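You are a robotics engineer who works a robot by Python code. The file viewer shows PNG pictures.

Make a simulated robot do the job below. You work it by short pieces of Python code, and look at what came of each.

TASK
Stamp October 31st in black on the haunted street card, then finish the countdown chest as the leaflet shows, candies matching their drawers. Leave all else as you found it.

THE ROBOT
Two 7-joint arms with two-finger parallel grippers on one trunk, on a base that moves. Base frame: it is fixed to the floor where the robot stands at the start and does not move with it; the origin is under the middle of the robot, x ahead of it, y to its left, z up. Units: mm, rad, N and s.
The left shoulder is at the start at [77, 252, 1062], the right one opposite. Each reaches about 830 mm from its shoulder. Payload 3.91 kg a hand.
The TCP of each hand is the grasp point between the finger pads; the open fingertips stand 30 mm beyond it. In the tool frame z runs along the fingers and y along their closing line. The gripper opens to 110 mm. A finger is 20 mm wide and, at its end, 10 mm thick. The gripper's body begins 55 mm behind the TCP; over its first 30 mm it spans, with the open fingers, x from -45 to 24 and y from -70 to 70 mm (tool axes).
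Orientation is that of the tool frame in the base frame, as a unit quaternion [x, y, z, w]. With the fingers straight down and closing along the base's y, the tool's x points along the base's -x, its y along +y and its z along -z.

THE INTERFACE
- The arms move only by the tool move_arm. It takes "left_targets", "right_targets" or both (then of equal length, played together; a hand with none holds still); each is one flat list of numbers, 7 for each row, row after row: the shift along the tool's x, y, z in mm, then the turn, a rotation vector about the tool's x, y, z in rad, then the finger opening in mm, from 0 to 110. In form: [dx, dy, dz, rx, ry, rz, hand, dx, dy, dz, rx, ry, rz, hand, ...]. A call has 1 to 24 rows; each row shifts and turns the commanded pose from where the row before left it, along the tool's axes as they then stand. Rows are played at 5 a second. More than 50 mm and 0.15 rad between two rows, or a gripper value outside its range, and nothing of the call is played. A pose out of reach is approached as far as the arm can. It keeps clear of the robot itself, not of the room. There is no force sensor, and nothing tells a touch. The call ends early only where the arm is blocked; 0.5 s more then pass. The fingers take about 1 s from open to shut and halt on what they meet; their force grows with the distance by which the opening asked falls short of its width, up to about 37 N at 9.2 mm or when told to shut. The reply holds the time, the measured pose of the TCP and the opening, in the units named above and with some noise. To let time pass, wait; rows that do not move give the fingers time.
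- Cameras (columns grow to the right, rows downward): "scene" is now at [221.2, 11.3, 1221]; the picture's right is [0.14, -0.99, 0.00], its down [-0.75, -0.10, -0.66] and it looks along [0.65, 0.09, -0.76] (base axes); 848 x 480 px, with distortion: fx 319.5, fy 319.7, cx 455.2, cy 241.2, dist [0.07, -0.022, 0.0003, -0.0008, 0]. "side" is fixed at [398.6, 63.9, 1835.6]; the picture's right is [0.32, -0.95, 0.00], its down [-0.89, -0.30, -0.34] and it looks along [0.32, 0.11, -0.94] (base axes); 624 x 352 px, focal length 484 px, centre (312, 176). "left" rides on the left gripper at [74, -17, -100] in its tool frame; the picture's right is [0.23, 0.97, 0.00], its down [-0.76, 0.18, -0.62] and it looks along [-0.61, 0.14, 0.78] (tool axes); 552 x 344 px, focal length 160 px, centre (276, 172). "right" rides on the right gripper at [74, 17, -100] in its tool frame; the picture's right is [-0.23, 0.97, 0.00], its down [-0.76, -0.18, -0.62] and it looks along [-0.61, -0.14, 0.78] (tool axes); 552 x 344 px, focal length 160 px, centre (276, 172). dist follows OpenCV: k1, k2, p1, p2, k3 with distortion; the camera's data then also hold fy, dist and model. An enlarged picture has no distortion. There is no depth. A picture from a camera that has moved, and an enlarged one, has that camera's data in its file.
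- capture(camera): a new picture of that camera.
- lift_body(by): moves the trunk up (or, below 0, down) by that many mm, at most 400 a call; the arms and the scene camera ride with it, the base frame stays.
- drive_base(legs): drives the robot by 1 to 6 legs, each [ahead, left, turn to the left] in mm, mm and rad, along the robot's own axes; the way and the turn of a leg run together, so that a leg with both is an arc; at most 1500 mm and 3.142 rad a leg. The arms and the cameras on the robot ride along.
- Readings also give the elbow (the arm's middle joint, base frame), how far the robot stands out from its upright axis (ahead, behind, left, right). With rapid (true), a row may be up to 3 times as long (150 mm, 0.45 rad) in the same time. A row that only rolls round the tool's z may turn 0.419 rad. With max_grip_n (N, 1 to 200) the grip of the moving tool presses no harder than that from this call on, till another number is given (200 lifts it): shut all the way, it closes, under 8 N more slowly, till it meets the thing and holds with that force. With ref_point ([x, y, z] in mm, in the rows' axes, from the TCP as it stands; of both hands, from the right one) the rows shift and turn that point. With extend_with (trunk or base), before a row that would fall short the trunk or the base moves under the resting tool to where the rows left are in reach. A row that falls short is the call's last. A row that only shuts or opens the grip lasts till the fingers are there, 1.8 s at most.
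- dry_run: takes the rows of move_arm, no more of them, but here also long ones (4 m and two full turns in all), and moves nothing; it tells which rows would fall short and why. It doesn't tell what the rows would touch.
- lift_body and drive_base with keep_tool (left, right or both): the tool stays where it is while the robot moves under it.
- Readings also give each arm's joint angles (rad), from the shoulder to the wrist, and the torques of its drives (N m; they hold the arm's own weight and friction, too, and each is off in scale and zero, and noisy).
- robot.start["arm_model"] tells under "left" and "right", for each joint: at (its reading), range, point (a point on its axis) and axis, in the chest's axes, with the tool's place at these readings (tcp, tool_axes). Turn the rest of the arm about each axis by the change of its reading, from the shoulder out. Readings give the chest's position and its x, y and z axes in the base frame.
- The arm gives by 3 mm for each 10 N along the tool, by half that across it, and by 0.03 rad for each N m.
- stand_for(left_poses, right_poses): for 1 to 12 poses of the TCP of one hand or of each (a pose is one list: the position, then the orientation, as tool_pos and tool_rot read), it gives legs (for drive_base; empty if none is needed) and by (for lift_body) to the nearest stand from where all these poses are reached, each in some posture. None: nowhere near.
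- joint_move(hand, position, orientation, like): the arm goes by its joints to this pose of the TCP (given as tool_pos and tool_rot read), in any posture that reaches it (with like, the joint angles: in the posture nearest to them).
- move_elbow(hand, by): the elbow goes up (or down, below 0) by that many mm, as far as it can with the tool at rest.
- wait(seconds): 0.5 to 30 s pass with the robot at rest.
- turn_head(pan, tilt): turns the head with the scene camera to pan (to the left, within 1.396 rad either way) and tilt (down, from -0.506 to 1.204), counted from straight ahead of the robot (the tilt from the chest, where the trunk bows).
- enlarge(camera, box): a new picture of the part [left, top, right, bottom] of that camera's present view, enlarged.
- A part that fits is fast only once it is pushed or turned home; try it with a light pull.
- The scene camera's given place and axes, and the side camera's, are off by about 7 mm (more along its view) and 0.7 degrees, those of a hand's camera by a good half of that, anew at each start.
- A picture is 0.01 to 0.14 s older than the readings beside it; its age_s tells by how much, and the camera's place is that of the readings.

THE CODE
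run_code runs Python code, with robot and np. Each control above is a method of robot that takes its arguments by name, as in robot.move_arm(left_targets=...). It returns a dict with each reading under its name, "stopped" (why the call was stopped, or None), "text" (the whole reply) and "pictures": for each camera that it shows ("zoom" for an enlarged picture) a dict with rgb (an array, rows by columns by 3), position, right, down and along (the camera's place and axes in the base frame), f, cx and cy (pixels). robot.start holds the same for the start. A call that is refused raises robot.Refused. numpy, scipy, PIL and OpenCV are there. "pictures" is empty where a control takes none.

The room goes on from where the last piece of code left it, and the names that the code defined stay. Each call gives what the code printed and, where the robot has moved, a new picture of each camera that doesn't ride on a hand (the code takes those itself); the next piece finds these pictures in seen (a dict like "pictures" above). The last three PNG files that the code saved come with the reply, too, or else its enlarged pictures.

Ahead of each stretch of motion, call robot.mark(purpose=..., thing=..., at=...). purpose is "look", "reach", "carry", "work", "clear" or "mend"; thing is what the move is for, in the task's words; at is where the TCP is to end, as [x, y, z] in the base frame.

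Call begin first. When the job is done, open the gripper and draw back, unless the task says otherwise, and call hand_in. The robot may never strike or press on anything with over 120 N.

Request:
begin()

```text
The code runs in /workdir/runs/start0.
clock: 0.0
left_tool_pos: [429.9, 185.4, 1086.3]
left_tool_rot: [0.0, 1.0, 0.0, 0.001]
left_opening: 109.4
left_joint angles: [2.358, 0.698, -1.168, 1.918, -1.19, 2.011, -1.799]
left_joint torques: [14.65, -1.19, 7.32, -1.76, 0.1, 0.03, 0.01]
left_elbow: [343.5, 445.8, 1134.1]
right_tool_pos: [337.1, -142.0, 1085.1]
right_tool_rot: [0.0, 1.0, 0.0, 0.0]
right_opening: 110.2
right_joint angles: [2.316, 0.579, -1.0, 2.166, -1.026, 2.011, -1.386]
right_joint torques: [14.12, -0.26, 6.02, -2.92, 0.01, -0.01, 0.0]
right_elbow: [359.5, -416.7, 1132.0]
trunk travel left (down, up): [-325.0, 189.0]
robot x, y, heading: [-1.8, -0.2, 0.004]
stands out: [474.0, 311.0, 518.0, 489.0]
chest position: [59.9, -0.0, 1073.2]
chest axes: [[0.8457, 0.0, -0.5337], [0.0, 1.0, 0.0], [0.5337, 0.0, 0.8457]]
head pan, tilt: [0.136, 0.855]
at 0 s; pictures: scene, side
```

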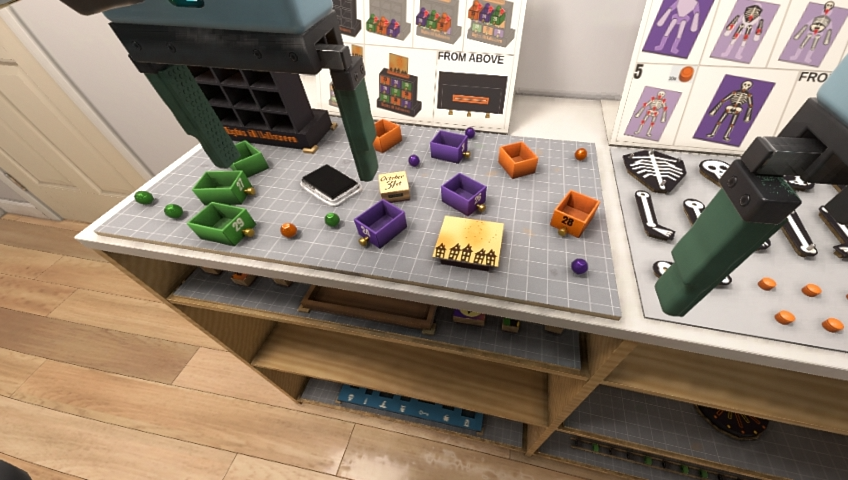

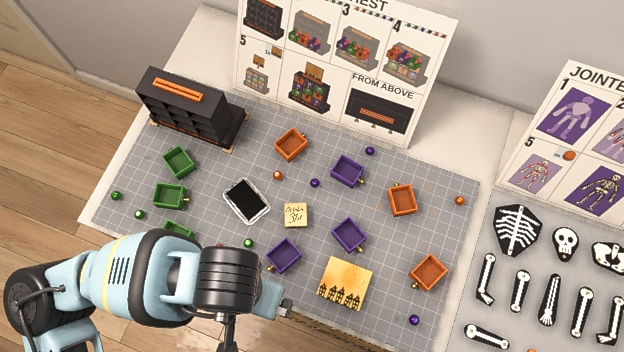

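```python
print(robot.start.keys())
print(robot.start['arm_model'])
for k,v in robot.start['pictures'].items():
    print(k,{a:b for a,b in v.items() if a!='rgb'})
from PIL import Image
r=robot.enlarge(camera='side',box=[225,0,465,150]); print(r.keys()); print(r['text'])
r=robot.enlarge(camera='scene',box=[300,0,540,140])
r=robot.enlarge(camera='side',box=[100,50,300,250])
```

```text
dict_keys(['stopped', 'text', 'clock', 'left_tool_pos', 'left_tool_rot', 'left_opening', 'left_joint angles', 'left_joint torques', 'left_elbow', 'right_tool_pos', 'right_tool_rot', 'right_opening', 'right_joint angles', 'right_joint torques', 'right_elbow', 'trunk travel left (down, up)', 'robot x, y, heading', 'stands out', 'chest position', 'chest axes', 'head pan, tilt', 'pictures', 'arm_model'])
{'left': {'at': [2.35864, 0.69848, -1.16745, 1.91881, -1.19066, 2.00992, -1.79926], 'range': [[-1.15192, 2.96706], [-0.40143, 2.56563], [-2.56563, 2.56563], [0.03491, 2.51327], [-2.86234, 2.86234], [-2.00713, 2.00713], [-3.00197, 3.00197]], 'point': [[20.0, 182.0, 0.0], [20.0, 252.0, 0.0], [73.9, 316.2, 54.2], [204.0, 444.9, 201.5], [215.4, 369.2, 270.1], [204.2, 185.0, 368.1], [233.5, 185.0, 321.6]], 'axis': [[0.0, -1.0, 0.0], [-0.7088, 0.0, 0.7054], [-0.5402, -0.6431, -0.5428], [0.83, -0.3006, -0.4699], [0.0535, 0.8814, -0.4693], [0.8236, 0.2268, 0.5199], [-0.5338, 0.0002, 0.8456]], 'slides': [False, False, False, False, False, False, False], 'tcp': [305.6, 185.0, 207.4], 'tool_axes': [[-0.8456, -0.0002, -0.5338], [-0.0001, 1.0, -0.0003], [0.5338, -0.0002, -0.8456]]}, 'right': {'at': [2.3157, 0.58015, -0.9999, 2.16526, -1.02538, 2.00992, -1.38632], 'range': [[-1.15192, 2.96706], [-0.40143, 2.56563], [-2.56563, 2.56563], [0.03491, 2.51327], [-2.86234, 2.86234], [-2.00713, 2.00713], [-3.00197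, 3.00197]], 'point': [[20.0, -182.0, 0.0], [20.0, -252.0, 0.0], [81.4, -306.7, 56.6], [223.8, -413.3, 210.0], [202.5, -327.6, 262.6], [125.9, -141.7, 319.1], [155.3, -141.8, 272.6]], 'axis': [[0.0, -1.0, 0.0], [0.6779, 0.0, -0.7351], [0.6148, -0.5482, 0.567], [-0.7882, -0.452, 0.4177], [-0.367, 0.89, 0.2706], [-0.8313, -0.1831, -0.5248], [0.5339, -0.0004, -0.8455]], 'slides': [False, False, False, False, False, False, False], 'tcp': [227.3, -141.8, 158.5], 'tool_axes': [[-0.8455, 0.0004, -0.5339], [0.0005, 1.0, -0.0002], [0.5339, -0.0004, -0.8455]]}}
scene {'position': array([ 221.2,   11.3, 1221. ]), 'right': array([ 0.1362, -0.9907,  0.    ]), 'down': array([-0.7481, -0.1029, -0.6555]), 'along': array([ 0.6494,  0.0893, -0.7552]), 'f': 319.5, 'cx': 455.2, 'cy': 241.2, 'fy': 319.7, 'dist': array([ 0.07  , -0.022 ,  0.0003, -0.0008,  0.    ]), 'model': 'radial', 'age_s': 0.048}
right {'position': array([ 263. , -123.8, 1186. ]), 'right': array([2.278e-01, 9.738e-01, 3.000e-04]), 'down': array([ 0.7603, -0.1781,  0.6246]), 'along': array([ 0.6082, -0.142 , -0.781 ]), 'f': 159.9, 'cx': 276.0, 'cy': 172.0, 'age_s': 0.05}
left {'position': array([ 356. ,  168. , 1185.5]), 'right': array([-2.270e-01,  9.739e-01,  6.000e-04]), 'down': array([0.7617, 0.1771, 0.6232]), 'along': array([ 0.6068,  0.1421, -0.7821]), 'f': 159.9, 'cx': 276.0, 'cy': 172.0, 'age_s': 0.043}
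side {'position': array([ 398.6,   63.9, 1835.6]), 'right': array([ 0.3156, -0.9489,  0.    ]), 'down': array([-0.8939, -0.2973, -0.3354]), 'along': array([ 0.3183,  0.1058, -0.9421]), 'f': 483.6, 'cx': 312.0, 'cy': 176.0, 'age_s': 0.081}
dict_keys(['stopped', 'text', '2.35 times; it has an f, cx and cy of its own', 'pictures'])
2.35 times; it has an f, cx and cy of its own
at 0 s; pictures: 002_zoom.png, 003_zoom.png, 004_zoom.png
```

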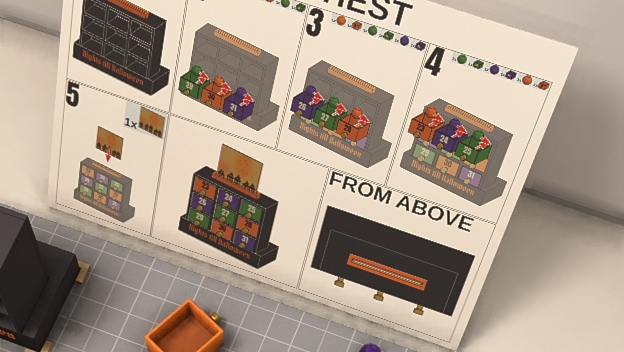

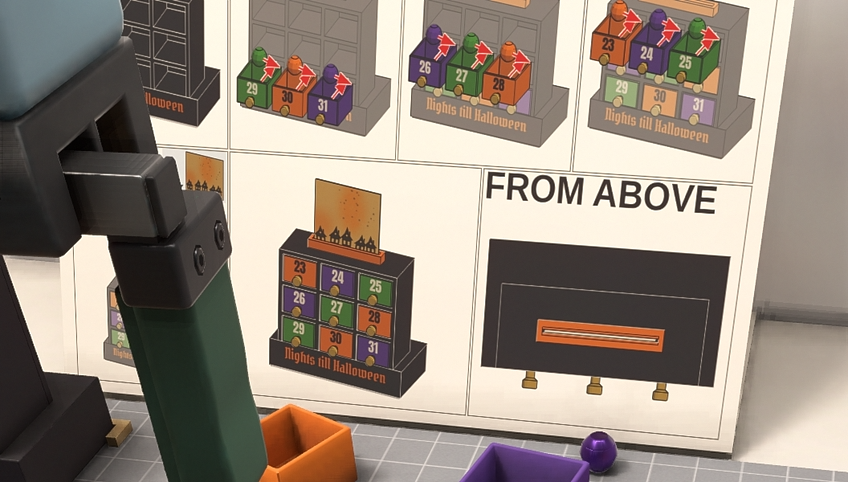

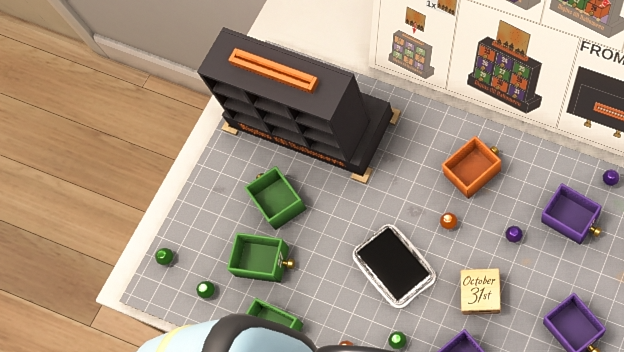

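```python
def cap(c):
    return robot.capture(camera=c)['pictures'][c]
def zoom(c,box):
    return robot.enlarge(camera=c,box=[int(b) for b in box])['pictures']['zoom']
def save(p,name,s=1):
    im=Image.fromarray(p['rgb'] if isinstance(p,dict) else p)
    if s!=1: im=im.resize((int(im.width*s),int(im.height*s)),Image.LANCZOS)
    im.save(name)
L0=cap('left');R0=cap('right')
save(L0,'L0.png',2);save(R0,'R0.png',2)
z=zoom('side',[240,0,350,100]); save(z,'z.png',1.5)
print({a:b for a,b in z.items() if a!='rgb'},z['rgb'].shape)
```

```text
{'position': array([ 398.6,   63.9, 1835.6]), 'right': array([ 0.3156, -0.9489,  0.    ]), 'down': array([-0.8939, -0.2973, -0.3354]), 'along': array([ 0.3183,  0.1058, -0.9421]), 'f': 1702.1, 'cx': 371.8, 'cy': 619.5, 'age_s': 0.081} (352, 624, 3)
at 0 s; pictures: L0.png, R0.png, z.png
```

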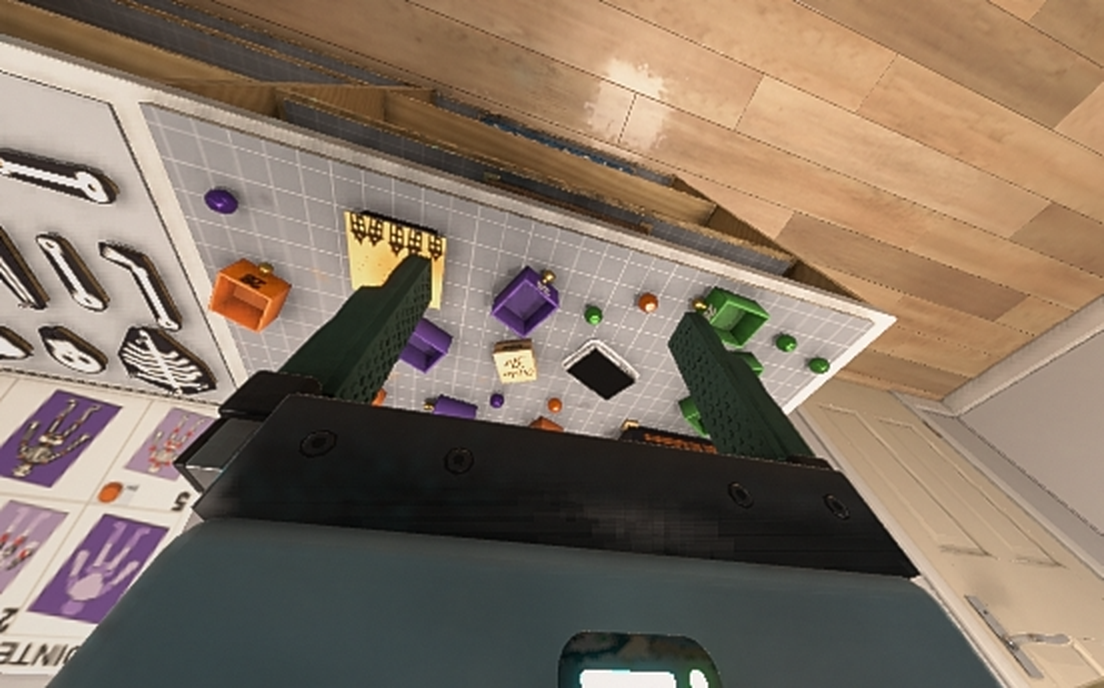

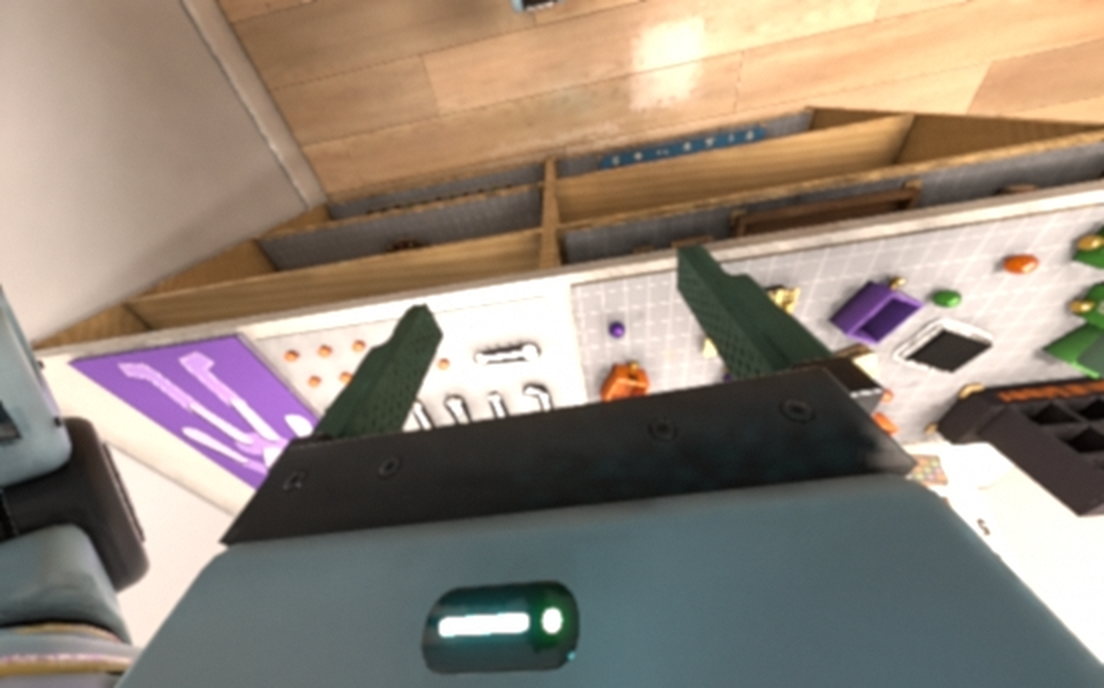

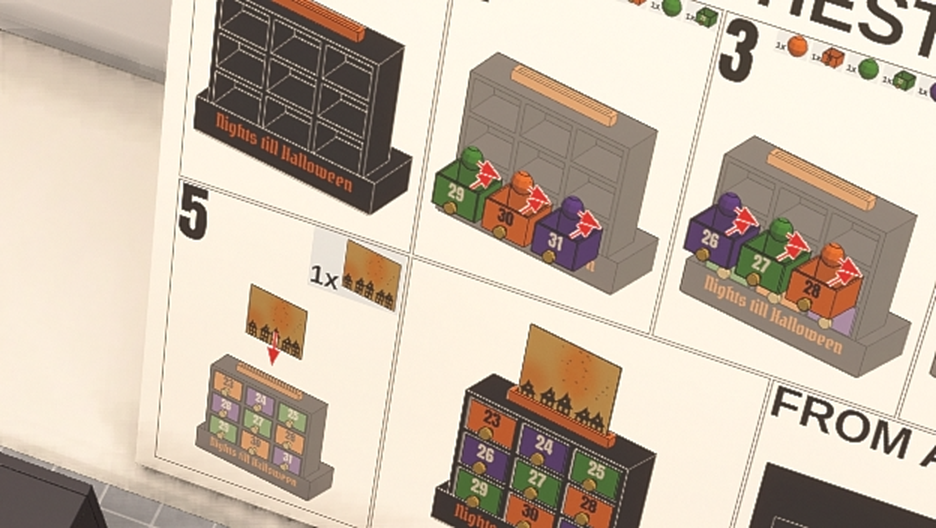

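```python
Z={}
Z['s1']=zoom('scene',[120,130,340,255]); 
Z['s2']=zoom('scene',[280,150,500,275]);
Z['s3']=zoom('scene',[410,115,620,285]);
for k in Z: save(Z[k],k+'.png',1.5)
```

```text
at 0 s; pictures: s1.png, s2.png, s3.png
```

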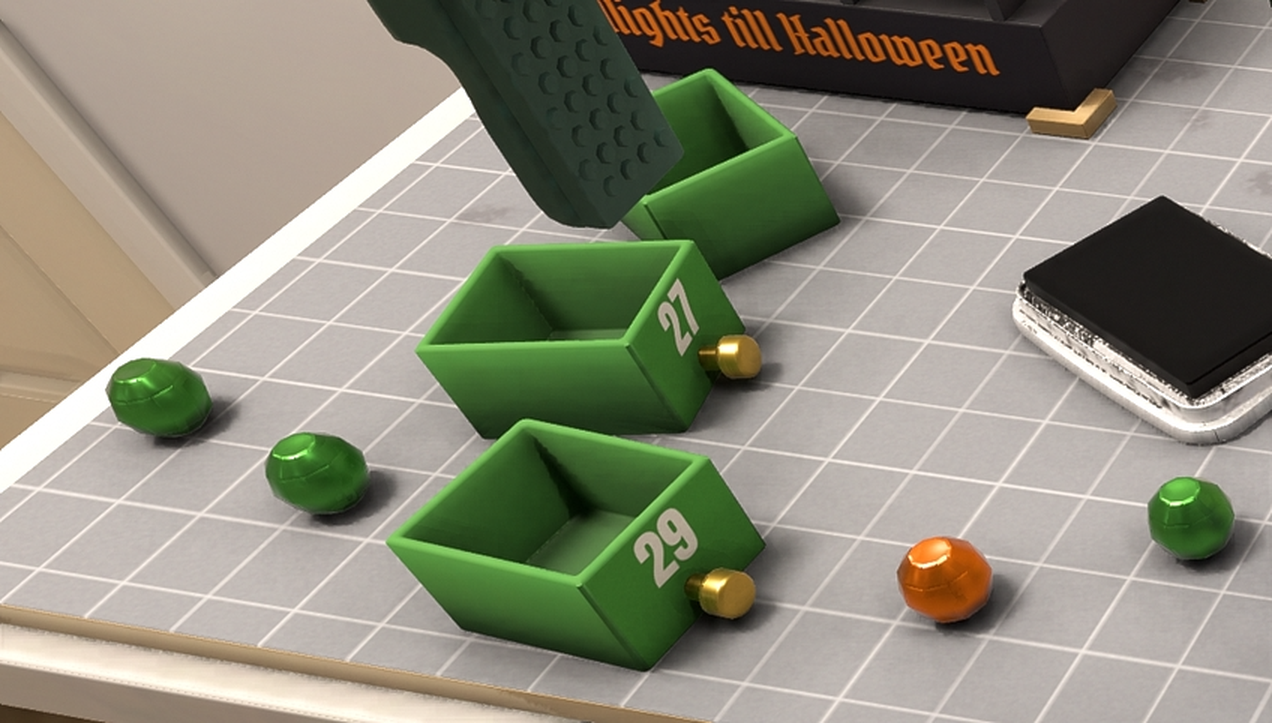

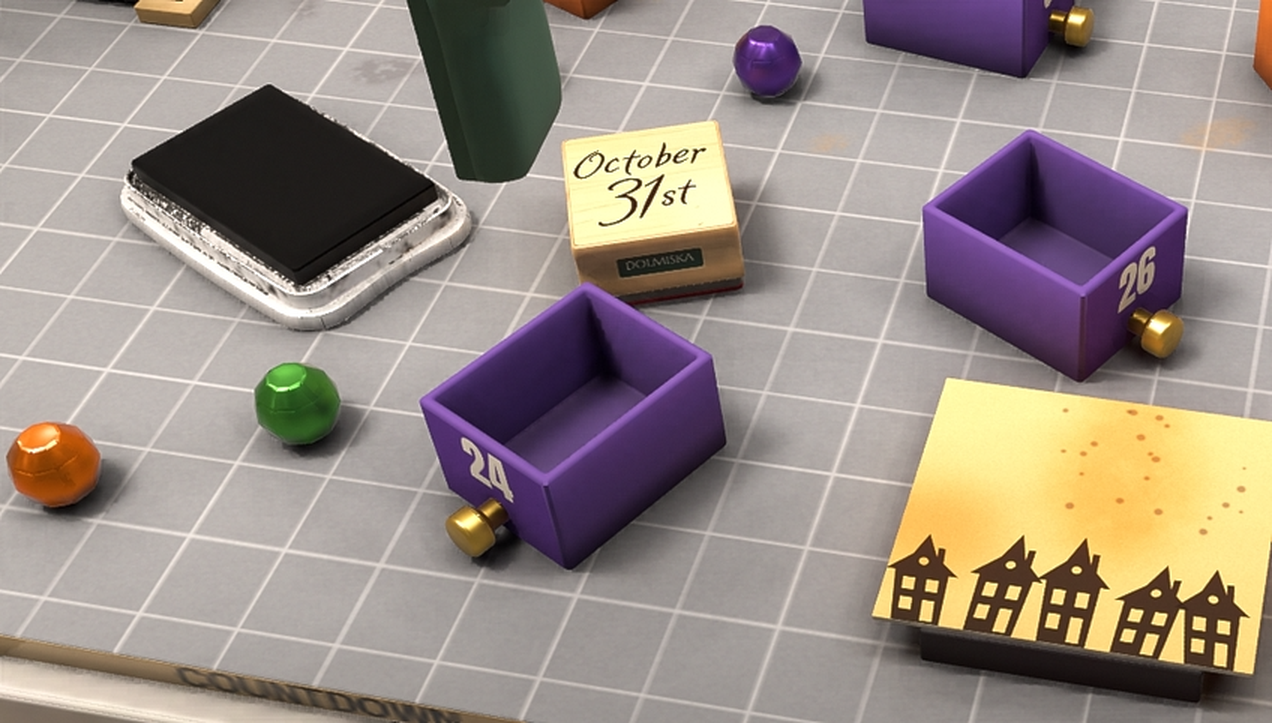

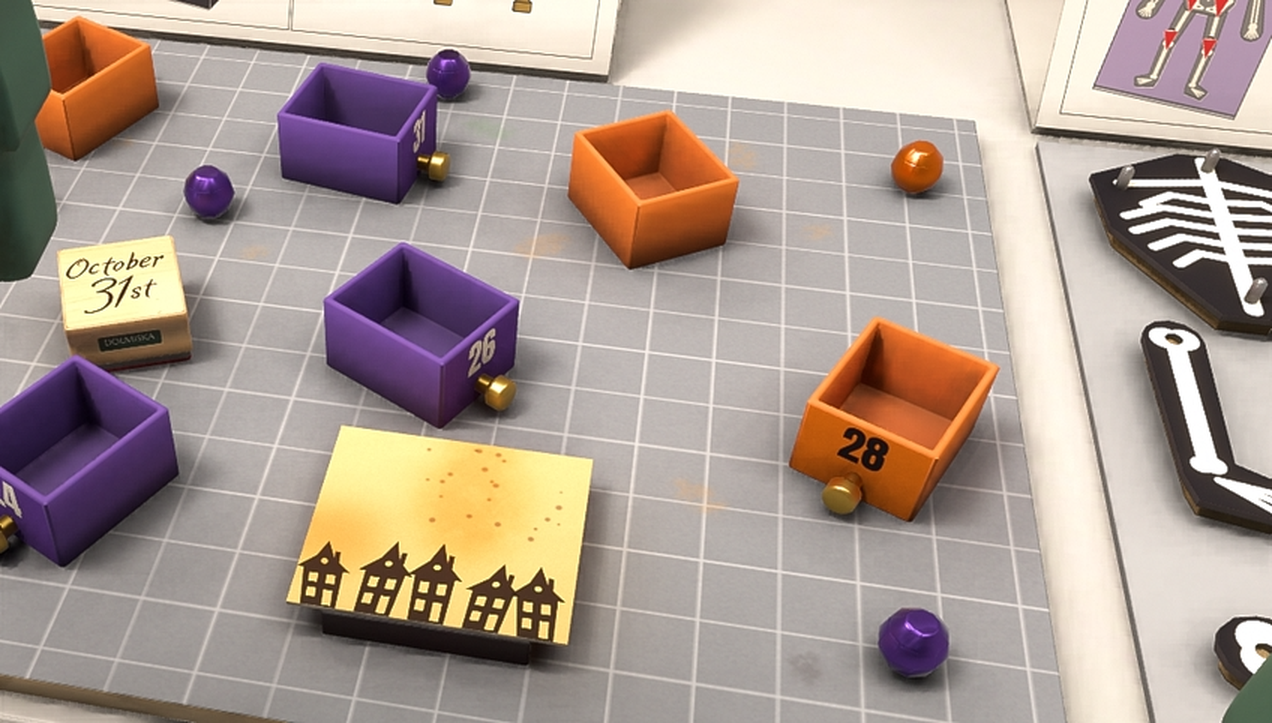

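```python
Z['d1']=zoom('side',[260,115,380,195]); 
Z['d2']=zoom('side',[360,160,480,260]);
Z['d3']=zoom('side',[125,55,265,185]);
for k in ['d1','d2','d3']: save(Z[k],k+'.png',2)
```

```text
at 0 s; pictures: d1.png, d2.png, d3.png
```

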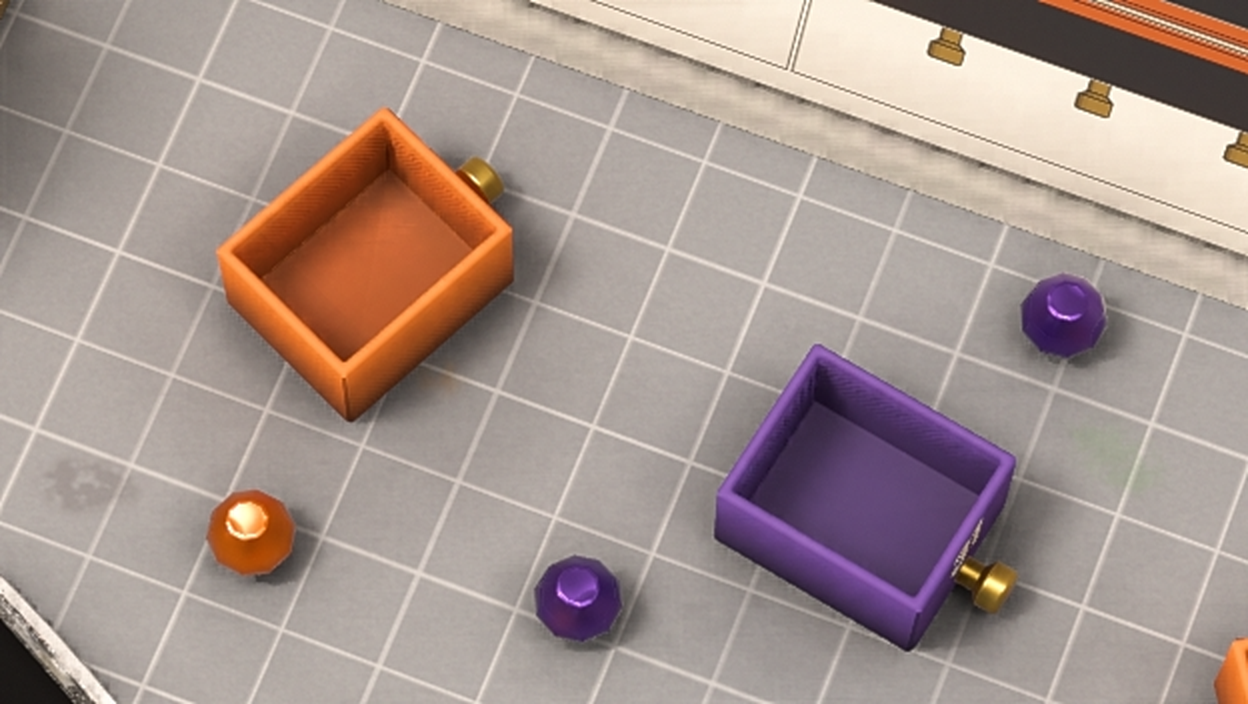

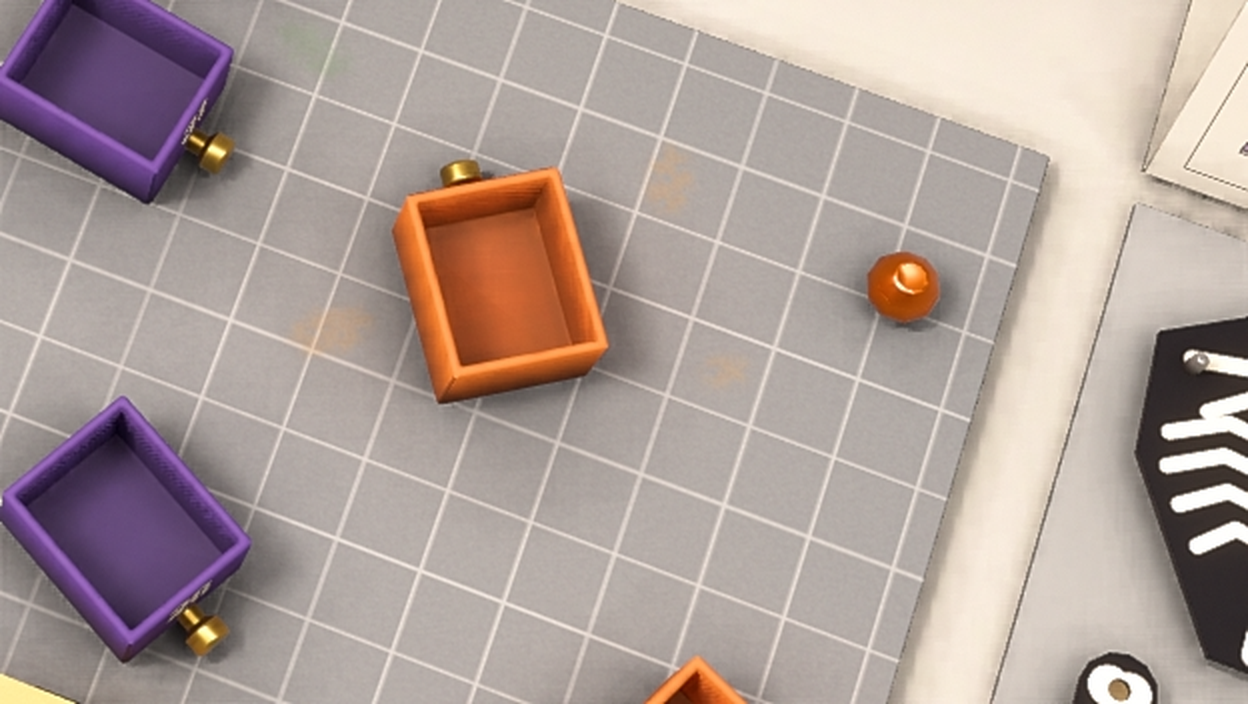

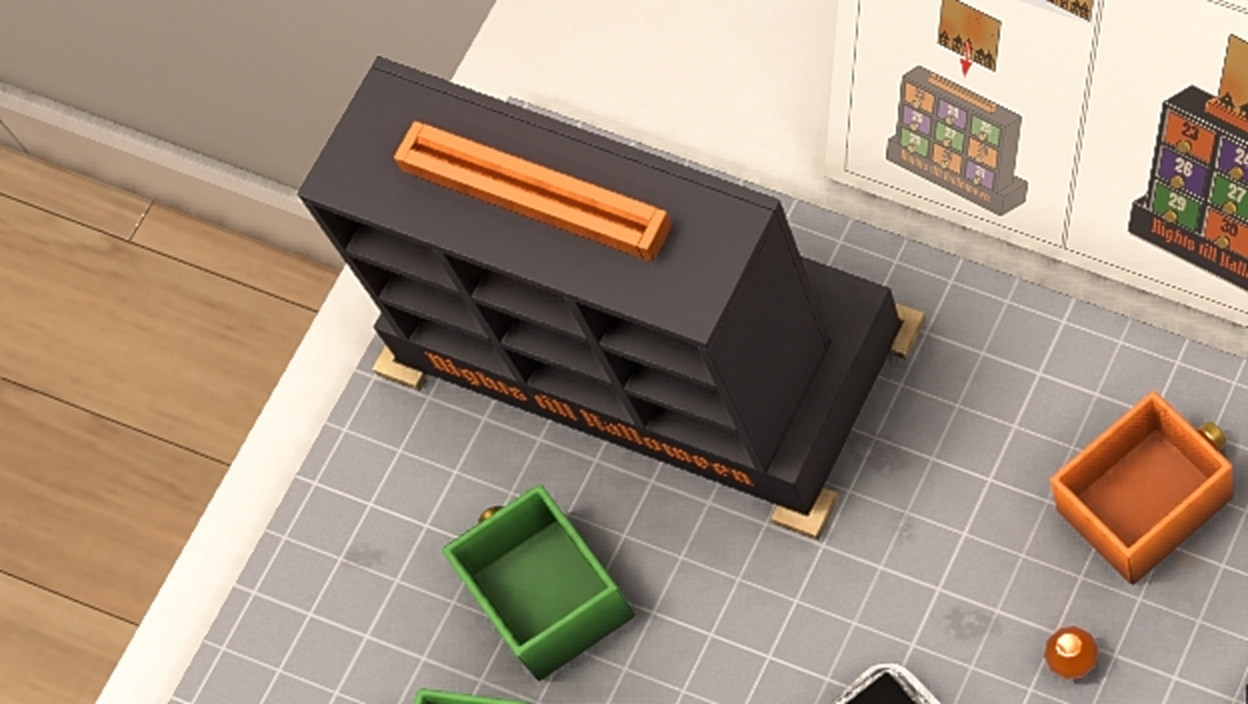

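```python
import cv2
def ray(p,u,v,s=1):
    u=(u+0.5)/s-0.5 if s!=1 else u; v=(v+0.5)/s-0.5 if s!=1 else v
    fy=p.get('fy',p['f'])
    if 'dist' in p and p['dist'] is not None:
        K=np.array([[p['f'],0,p['cx']],[0,fy,p['cy']],[0,0,1.]])
        x,y=cv2.undistortPoints(np.array([[[u,v]]],float),K,np.array(p['dist']))[0,0]
    else:
        x,y=(u-p['cx'])/p['f'],(v-p['cy'])/fy
    d=np.array(p['along'])+x*np.array(p['right'])+y*np.array(p['down'])
    return np.array(p['position'],float),d/np.linalg.norm(d)
def tri(*rays):
    A=np.zeros((3,3));b=np.zeros(3)
    for o,d in rays:
        M=np.eye(3)-np.outer(d,d);A+=M;b+=M@o
    X=np.linalg.solve(A,b)
    return X,[round(float(np.linalg.norm(np.cross(X-o,d))),1) for o,d in rays]
def onz(r,z):
    o,d=r; return o+d*(z-o[2])/d[2]
def proj(p,X,s=1):
    v=np.array(X,float)-p['position']
    x,y,z=v@p['right'],v@p['down'],v@p['along']
    x/=z;y/=z
    if 'dist' in p and p['dist'] is not None:
        k1,k2,p1,p2,k3=p['dist'];r2=x*x+y*y;c=1+k1*r2+k2*r2*r2+k3*r2**3
        x,y=x*c+2*p1*x*y+p2*(r2+2*x*x),y*c+p1*(r2+2*y*y)+2*p2*x*y
    u,v=p['f']*x+p['cx'],p.get('fy',p['f'])*y+p['cy']
    return np.array([(u+.5)*s-.5,(v+.5)*s-.5])
np.set_printoptions(precision=1,suppress=True)
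for k in Z: print(k,{a:b for a,b in Z[k].items() if a in('f','cx','cy','along')})
# purple 31 top corners; orange corners
pairs=[(('s3',322,63),('d1',818,346)),(('s3',437,86),('d1',1015,460)),(('s3',401,139),('d1',920,606)),(('s3',278,115),('d1',718,490)),(('s3',398,202),('d1',909,650)),
(('s3',669,112),('d2',556,168)),(('s3',739,179),('d2',607,345)),(('s3',638,205),('d2',453,376)),(('s3',574,133),('d2',409,196)),(('s3',631,267),('d2',441,402)),(('s3',975,121),('d2',1049,157)),
(('s1',708,69),('d3',541,486)),(('s1',1089,138),('d3',820,537))]
for a,b in pairs:
    print(a,b,tri(ray(Z[a[0]],a[1],a[2],1.5),ray(Z[b[0]],b[1],b[2],2)))
```

```text
s1 {'along': array([ 0.6,  0.1, -0.8]), 'f': 1251.2, 'cx': 1270.5, 'cy': 428.2}
s2 {'along': array([ 0.6,  0.1, -0.8]), 'f': 1238.7, 'cx': 670.1, 'cy': 351.0}
s3 {'along': array([ 0.6,  0.1, -0.8]), 'f': 914.3, 'cx': 256.4, 'cy': 356.8}
d1 {'along': array([ 0.3,  0.1, -0.9]), 'f': 2127.6, 'cx': 276.8, 'cy': 268.4}
d2 {'along': array([ 0.3,  0.1, -0.9]), 'f': 1702.1, 'cx': -68.2, 'cy': 56.3}
d3 {'along': array([ 0.3,  0.1, -0.9]), 'f': 1309.3, 'cx': 628.8, 'cy': 327.6}
('s3', 322, 63) ('d1', 818, 346) (array([785.4, 121.8, 888.9]), [3.8, 3.8])
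('s3', 437, 86) ('d1', 1015, 460) (array([771.7,  68. , 889.9]), [4.5, 4.5])
('s3', 401, 139) ('d1', 920, 606) (array([730.2,  78.8, 888.5]), [4.5, 4.5])
('s3', 278, 115) ('d1', 718, 490) (array([743.5, 133.9, 887.1]), [3.4, 3.4])
('s3', 398, 202) ('d1', 909, 650) (array([729.6,  79.3, 856.6]), [4.0, 4.0])
('s3', 669, 112) ('d2', 556, 168) (array([766.1, -33.5, 889.1]), [5.7, 5.7])
('s3', 739, 179) ('d2', 607, 345) (array([717.8, -61.4, 890.4]), [6.2, 6.2])
('s3', 638, 205) ('d2', 453, 376) (array([695.7, -21.2, 889.2]), [5.6, 5.6])
('s3', 574, 133) ('d2', 409, 196) (array([744.6,   6. , 888.8]), [4.8, 4.8])
('s3', 631, 267) ('d2', 441, 402) (array([696.9, -22.7, 857.1]), [5.7, 5.7])
('s3', 975, 121) ('d2', 1049, 157) (array([ 826.7, -179. ,  860. ]), [7.6, 7.6])
('s1', 708, 69) ('d3', 541, 486) (array([695.9, 461.2, 888.5]), [1.5, 1.5])
('s1', 1089, 138) ('d3', 820, 537) (array([722.5, 358.4, 854.2]), [0.2, 0.2])
at 0 s; pictures: none, as the robot has not moved
```

```python
def projN(p,X):
    v=np.asarray(X,float)-p['position']
    x,y,z=v@p['right'],v@p['down'],v@p['along']
    z=np.where(z>1,z,1e-6)
    x=x/z;y=y/z
    if p.get('dist') is not None:
        k1,k2,p1,p2,k3=p['dist'];r2=x*x+y*y;c=1+k1*r2+k2*r2*r2+k3*r2**3
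        x,y=x*c+2*p1*x*y+p2*(r2+2*x*x),y*c+p1*(r2+2*y*y)+2*p2*x*y
    return np.stack([p['f']*x+p['cx'],p.get('fy',p['f'])*y+p['cy']],-1)
def ortho(ps,z,xr=(460,900),yr=(-230,650),k=2):
    if isinstance(ps,dict): ps=[ps]
    xs=xr[1]-(np.arange(int((xr[1]-xr[0])*k)))/k; ys=yr[1]-(np.arange(int((yr[1]-yr[0])*k)))/k
    X,Y=np.meshgrid(xs,ys,indexing='ij'); P=np.stack([X,Y,np.full_like(X,z)],-1)
    out=np.zeros(X.shape+(3,),np.uint8)
    for p in ps:
        uv=projN(p,P).astype(np.float32); h,w=p['rgb'].shape[:2]
        m=(uv[...,0]>1)&(uv[...,0]<w-2)&(uv[...,1]>1)&(uv[...,1]<h-2)
        im=cv2.remap(np.ascontiguousarray(p['rgb']),uv[...,0],uv[...,1],cv2.INTER_CUBIC)
        out[m]=im[m]
    return out
def tiles(c,box,nx,ny,ov=6):
    xs=np.linspace(box[0],box[2],nx+1);ys=np.linspace(box[1],box[3],ny+1)
    W,H={'side':(624,352),'scene':(848,480)}.get(c,(552,344))
    return [zoom(c,[max(0,xs[i]-ov),max(0,ys[j]-ov),min(W,xs[i+1]+ov),min(H,ys[j+1]+ov)]) for i in range(nx) for j in range(ny)]
import time
t=time.time()
T0={}
T0['side']=tiles('side',[80,50,500,352],3,4)
T0['scene']=tiles('scene',[80,100,640,330],3,2)
T0['left']=tiles('left',[60,40,450,230],3,2)
T0['right']=tiles('right',[270,90,552,240],2,2)
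print(time.time()-t)
for c in ['side','scene','left']: save(ortho(T0[c],857,k=1.6),'o_'+c+'.png')
```

```text
7.868166446685791
at 0 s; pictures: o_side.png, o_scene.png, o_left.png
```

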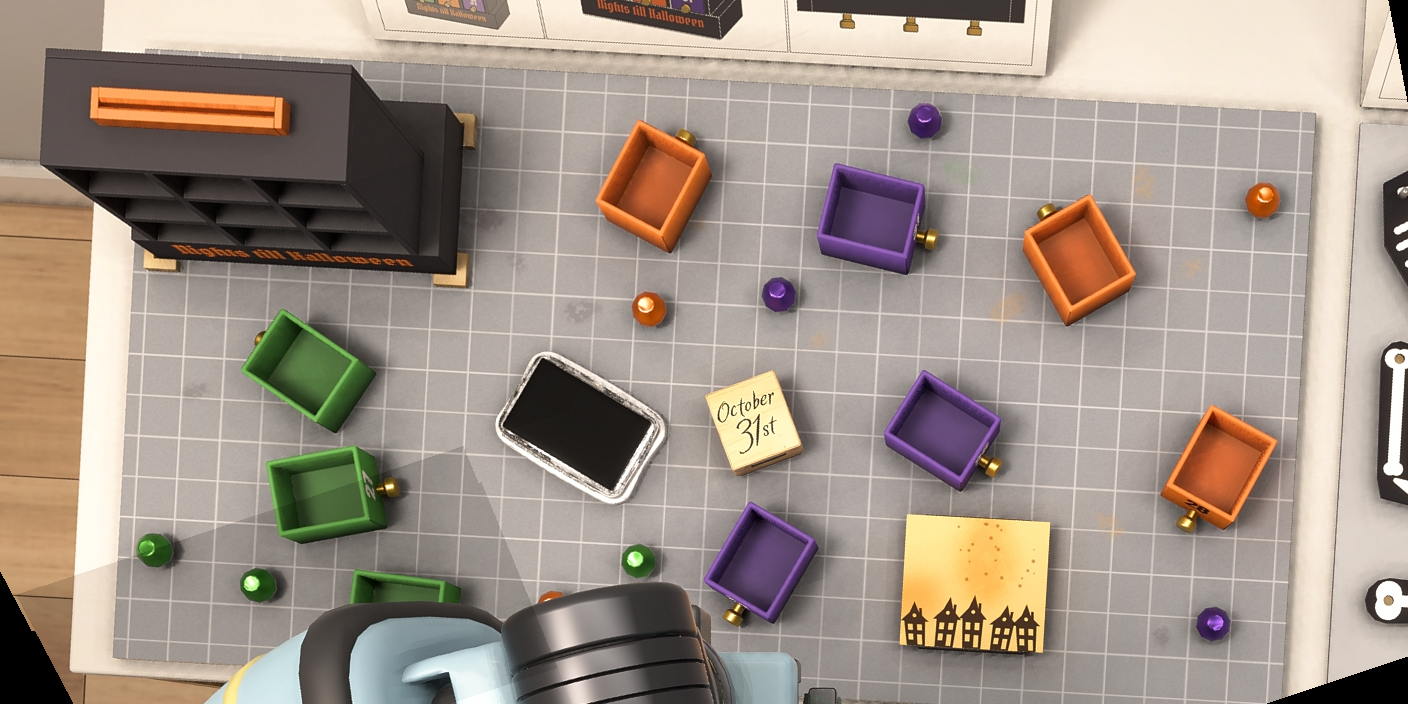

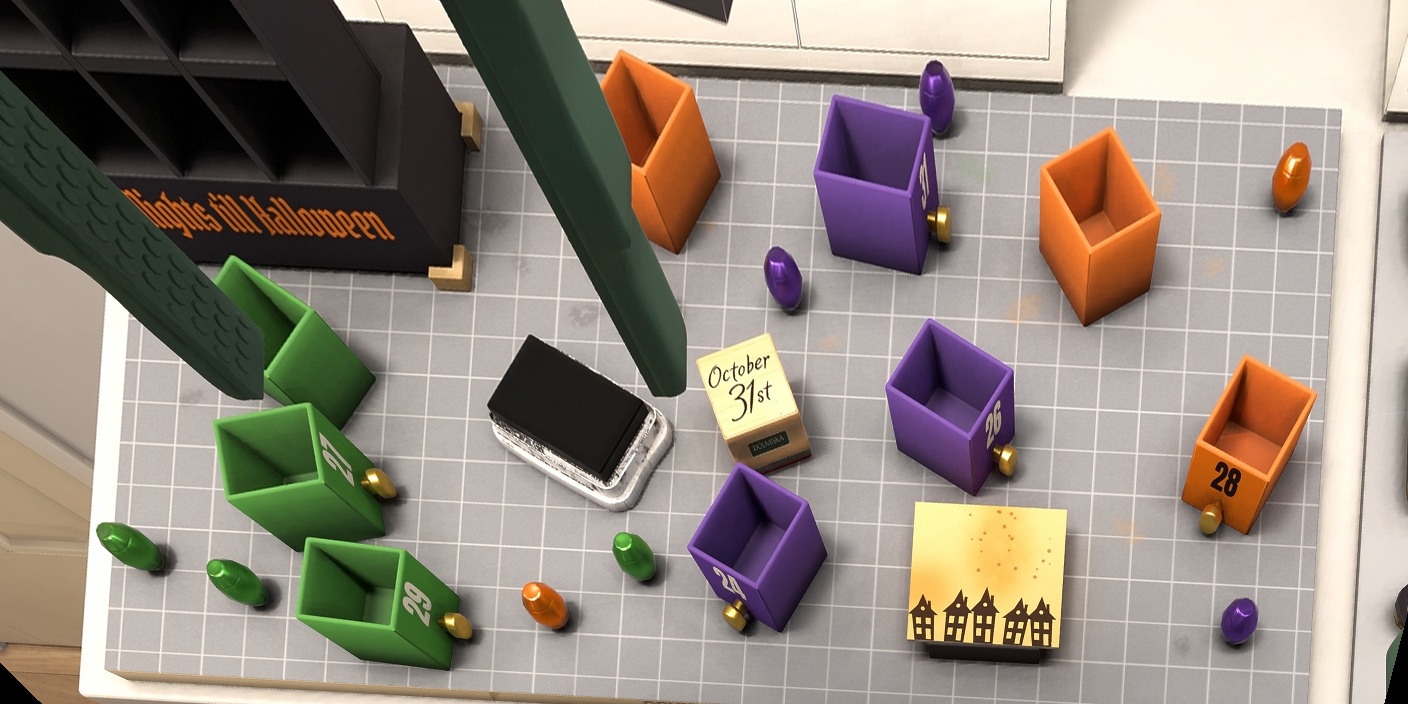

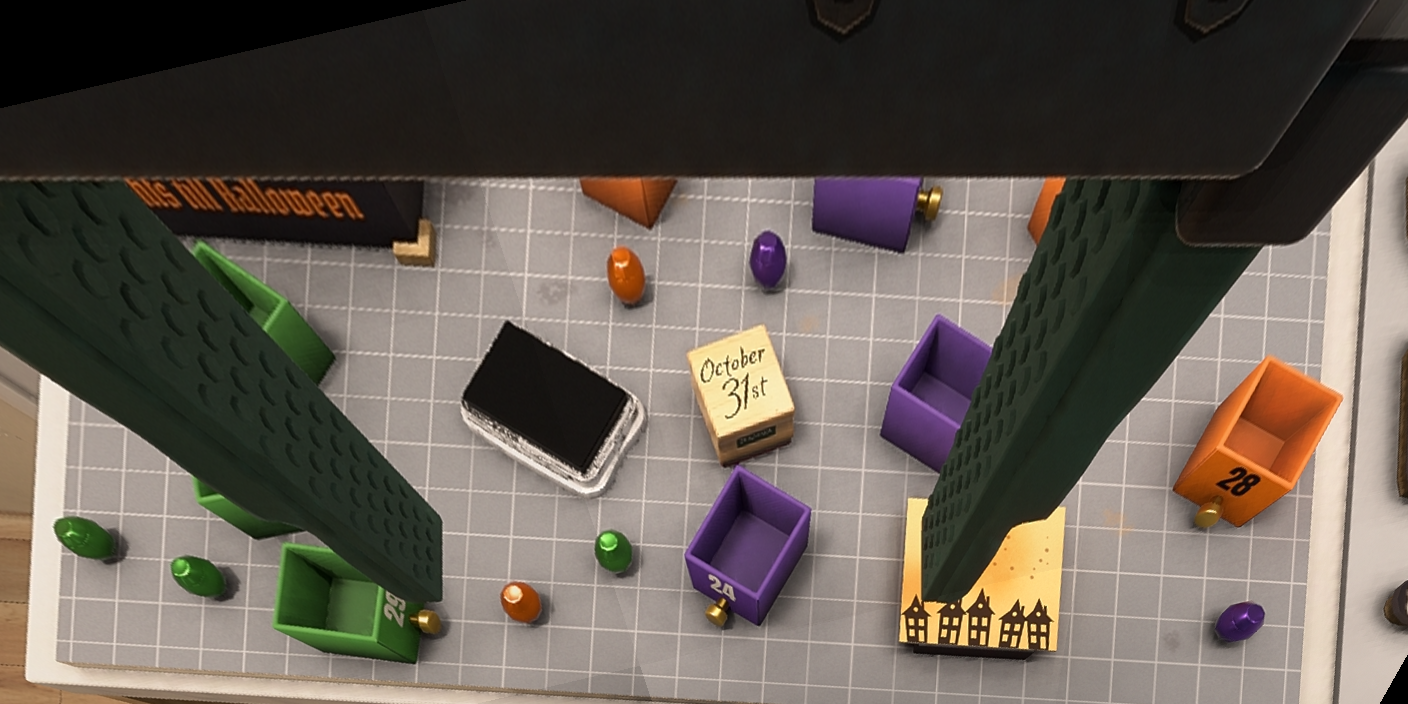

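```python
from scipy import ndimage as ndi
from scipy.optimize import least_squares
from scipy.spatial.transform import Rotation as Rot
def detect(p,z,yaw=-0.05,k=3,xr=(440,900),yr=(-230,650),thr=0.72):
    xs=xr[1]-(np.arange(int((xr[1]-xr[0])*k)))/k; ys=yr[1]-(np.arange(int((yr[1]-yr[0])*k)))/k
    X,Y=np.meshgrid(xs,ys,indexing='ij'); P=np.stack([X,Y,np.full_like(X,z)],-1)
    uv=projN(p,P).astype(np.float32); h,w=p['rgb'].shape[:2]
    m=(uv[...,0]>1)&(uv[...,0]<w-2)&(uv[...,1]>1)&(uv[...,1]<h-2)
    rgb=cv2.remap(np.ascontiguousarray(p['rgb']),uv[...,0],uv[...,1],cv2.INTER_CUBIC).astype(np.float32)
    g=rgb.mean(-1); sat=rgb.max(-1)-rgb.min(-1)
    g=cv2.GaussianBlur(g,(0,0),0.3*k)
    n=int(6*k); a,b=np.meshgrid(-np.arange(-n,n+1)/k,-np.arange(-n,n+1)/k,indexing='ij')
    u=a*np.cos(yaw)+b*np.sin(yaw); v=-a*np.sin(yaw)+b*np.cos(yaw)
    T=np.maximum(np.exp(-u*u/2/0.7**2),np.exp(-v*v/2/0.7**2)).astype(np.float32)
    r=cv2.matchTemplate(g,T,cv2.TM_CCOEFF_NORMED)
    ok=ndi.minimum_filter(m&(sat<45)&(g>50),2*n+1)[n:-n,n:-n]
    pk=(r==ndi.maximum_filter(r,int(10*k)))&(r>thr)&ok
    out=[]
    for i,j in zip(*np.nonzero(pk)):
        if i<1 or j<1 or i>=r.shape[0]-1 or j>=r.shape[1]-1: continue
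        di=0.5*(r[i-1,j]-r[i+1,j])/(r[i-1,j]-2*r[i,j]+r[i+1,j]); dj=0.5*(r[i,j-1]-r[i,j+1])/(r[i,j-1]-2*r[i,j]+r[i,j+1])
        out.append([xr[1]-(i+n+di)/k,yr[1]-(j+n+dj)/k,z])
    return np.array(out).reshape(-1,3)
D0={c:[detect(p,857) for p in T0[c]] for c in T0}
for c in D0: print(c,[len(d) for d in D0[c]])
def o2w(u,v,k=1.6): return np.array([900-v/k,650-u/k])
im=ortho(T0['right'],857,k=1.6).copy()
for d in D0['right']:
    for x,y,_ in d: cv2.circle(im,(int((650-y)*1.6),int((900-x)*1.6)),4,(255,0,0),1)
save(im,'a.png')
im=ortho(T0['side'],857,k=1.6).copy()
for d in D0['side']:
    for x,y,_ in d: cv2.circle(im,(int((650-y)*1.6),int((900-x)*1.6)),4,(255,0,0),1)
save(im,'b.png')
```

```text
side [0, 34, 19, 0, 10, 51, 26, 11, 0, 29, 38, 26]
scene [24, 13, 52, 30, 52, 34]
left [27, 16, 19, 72, 3, 46]
right [21, 20, 35, 20]
at 0 s; pictures: a.png, b.png
```

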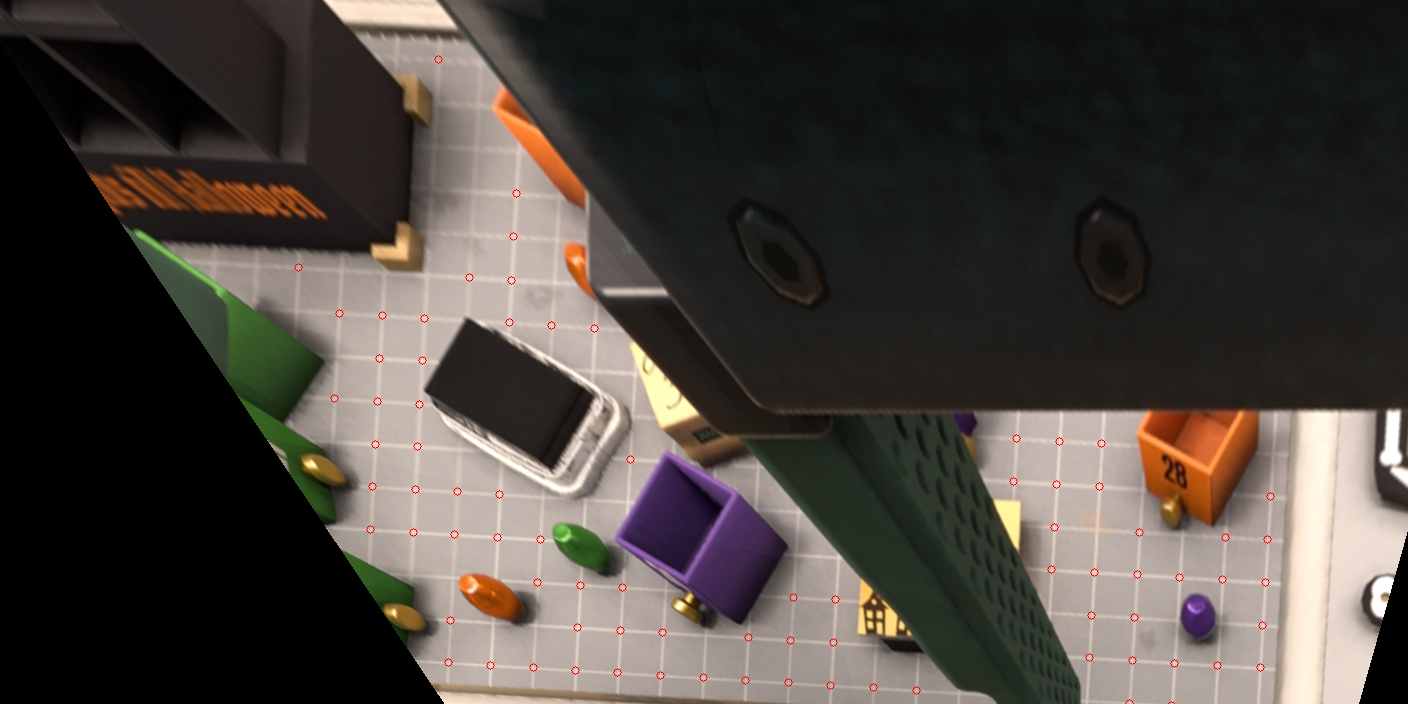

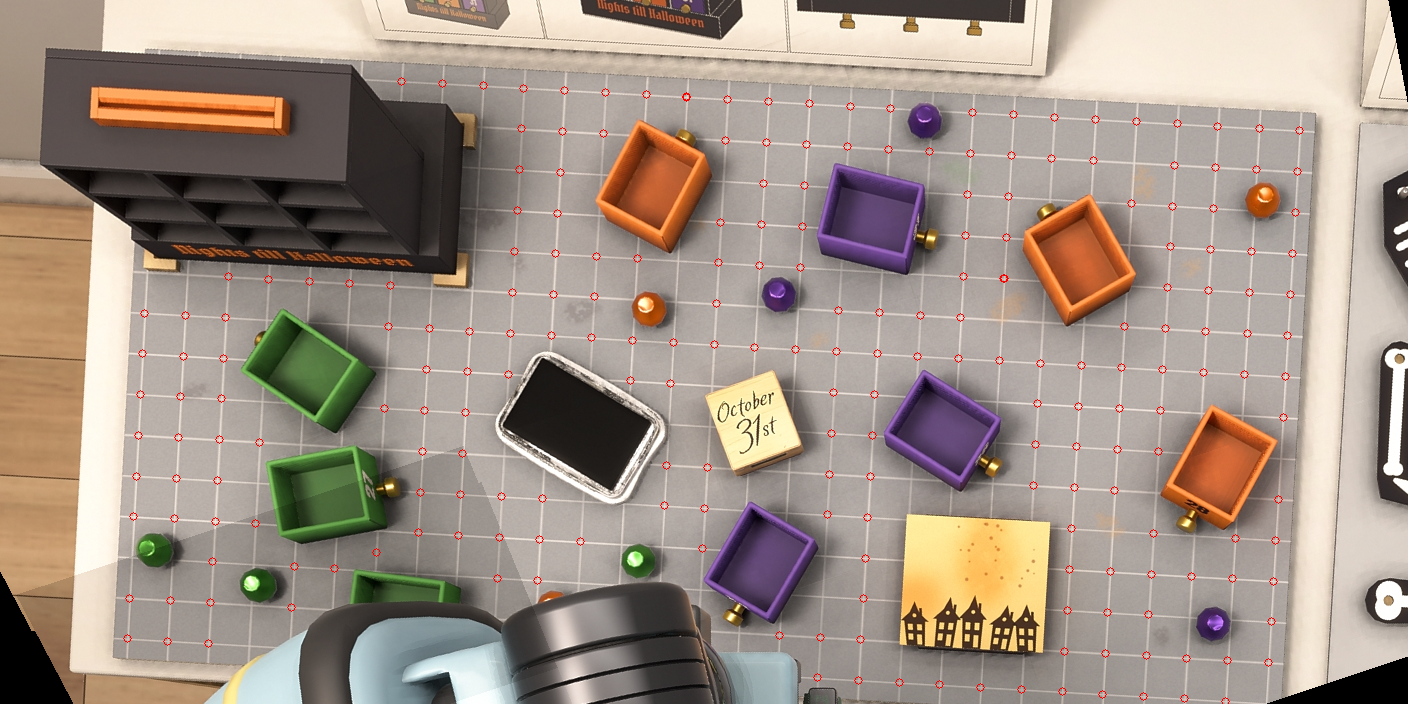

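```python
def grow(pts,anchor,s=26.,yaw=-0.05):
    pts=pts[:,:2]; a=pts[np.argmin(np.linalg.norm(pts-anchor,axis=1))] if np.min(np.linalg.norm(pts-anchor,axis=1))<6 else anchor
    Rm=np.array([[np.cos(yaw),np.sin(yaw)],[-np.sin(yaw),np.cos(yaw)]])
    q=((pts-a)@Rm.T)/s; d=np.linalg.norm(pts-a,axis=1)
    for rad in [90,150,250,400,900,900]:
        m=(d<rad)&(np.abs(q-np.round(q)).max(1)<0.17)
        H,_=cv2.findHomography(pts[m],np.round(q[m]),0)
        q=cv2.perspectiveTransform(pts[None],H)[0]
    return np.round(q),np.abs(q-np.round(q)).max(1)<0.05
anch={'side':o2w(553,295),'scene':o2w(556,297),'left':o2w(524,275),'right':o2w(511,280)}
OBS=[]   # (camera, pic meta, ij, unit dirs in camera axes)
def camR(p):
    M=np.stack([p['right'],p['down'],p['along']],1); U,_,Vt=np.linalg.svd(M); return U@Vt
for c in D0:
    allp=np.concatenate(D0[c]); ij,ok=grow(allp,anch[c]); print(c,ok.sum(),len(ok))
    k=0
    for p,d in zip(T0[c],D0[c]):
        n=len(d)
        if n:
            m=ok[k:k+n]; dirs=(d[m]-p['position'])@camR(p); dirs/=np.linalg.norm(dirs,axis=1)[:,None]
            OBS.append(dict(c=c,pos=np.array(p['position']),R=camR(p),ij=ij[k:k+n][m],dirs=dirs,g=c+'0'))
        k+=n
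CAMS=['side','scene','left','right']
SIG={'side':(5,0.009),'scene':(5,0.009),'left':(2.5,0.005),'right':(2.5,0.005)}
def matpts(m,ij):
    x0,y0,z0,yaw,s=m
    return np.stack([x0+s*(ij[:,0]*np.cos(yaw)-ij[:,1]*np.sin(yaw)),y0+s*(ij[:,0]*np.sin(yaw)+ij[:,1]*np.cos(yaw)),np.full(len(ij),z0)],1)
def res(x):
    out=[]
    for o in OBS:
        e=x[5+6*CAMS.index(o['c']):][:6]
        pos=o['pos']+o['R']@e[:3]; R=o['R']@Rot.from_rotvec(e[3:]).as_matrix()
        v=(matpts(x[:5],o['ij'])-pos)@R; dist=np.linalg.norm(v,axis=1)[:,None]
        out.append(((v/dist-o['dirs'])*dist/0.4).ravel())
    for i,c in enumerate(CAMS):
        e=x[5+6*i:][:6]; out.append(e[:3]/SIG[c][0]); out.append(e[3:]/SIG[c][1])
    return np.concatenate(out)
x0=np.r_[715,305,860,-0.05,25.4,np.zeros(24)]
sol=least_squares(res,x0,x_scale='jac',loss='soft_l1')
np.set_printoptions(precision=3,suppress=True)
print(sol.x[:5]); print(sol.x[5:].reshape(4,6)); print(np.std(sol.fun[:-24])*0.4)
print(np.sqrt(np.diag(np.linalg.inv(sol.jac.T@sol.jac)))[:5])
```

```text
side 243 244
scene 205 205
left 181 183
right 96 96
[697.304 304.839 877.353  -0.06   25.135]
[[ -2.036   4.095  -8.655  -0.005  -0.006   0.005]
 [-11.858  -3.025   1.135   0.007  -0.005   0.004]
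 [ -5.084  -3.338   1.004   0.006   0.002   0.002]
 [  1.537   1.534  -0.246   0.004   0.001   0.   ]]
0.04933820189127689
[5.378 5.427 4.648 0.003 0.325]
at 0 s; pictures: none, as the robot has not moved
```

```python
Z['fl1']=zoom('left',[165,115,257,173]);Z['fl2']=zoom('left',[315,145,407,203])
a=np.concatenate([Z['fl1']['rgb'],Z['fl2']['rgb']],1)
def bright(a,g=0.55): return (255*(a/255.)**g).astype(np.uint8)
save(bright(a),'a.png',1.5)
Z['fs1']=zoom('scene',[160,105,302,185]);Z['fs2']=zoom('scene',[290,115,432,195]);Z['fs3']=zoom('scene',[620,245,762,325])
save(bright(np.concatenate([Z['fs1']['rgb'],Z['fs2']['rgb']],1)),'b.png'); save(bright(Z['fs3']['rgb']),'c.png')
```

```text
at 0 s; pictures: a.png, b.png, c.png
```

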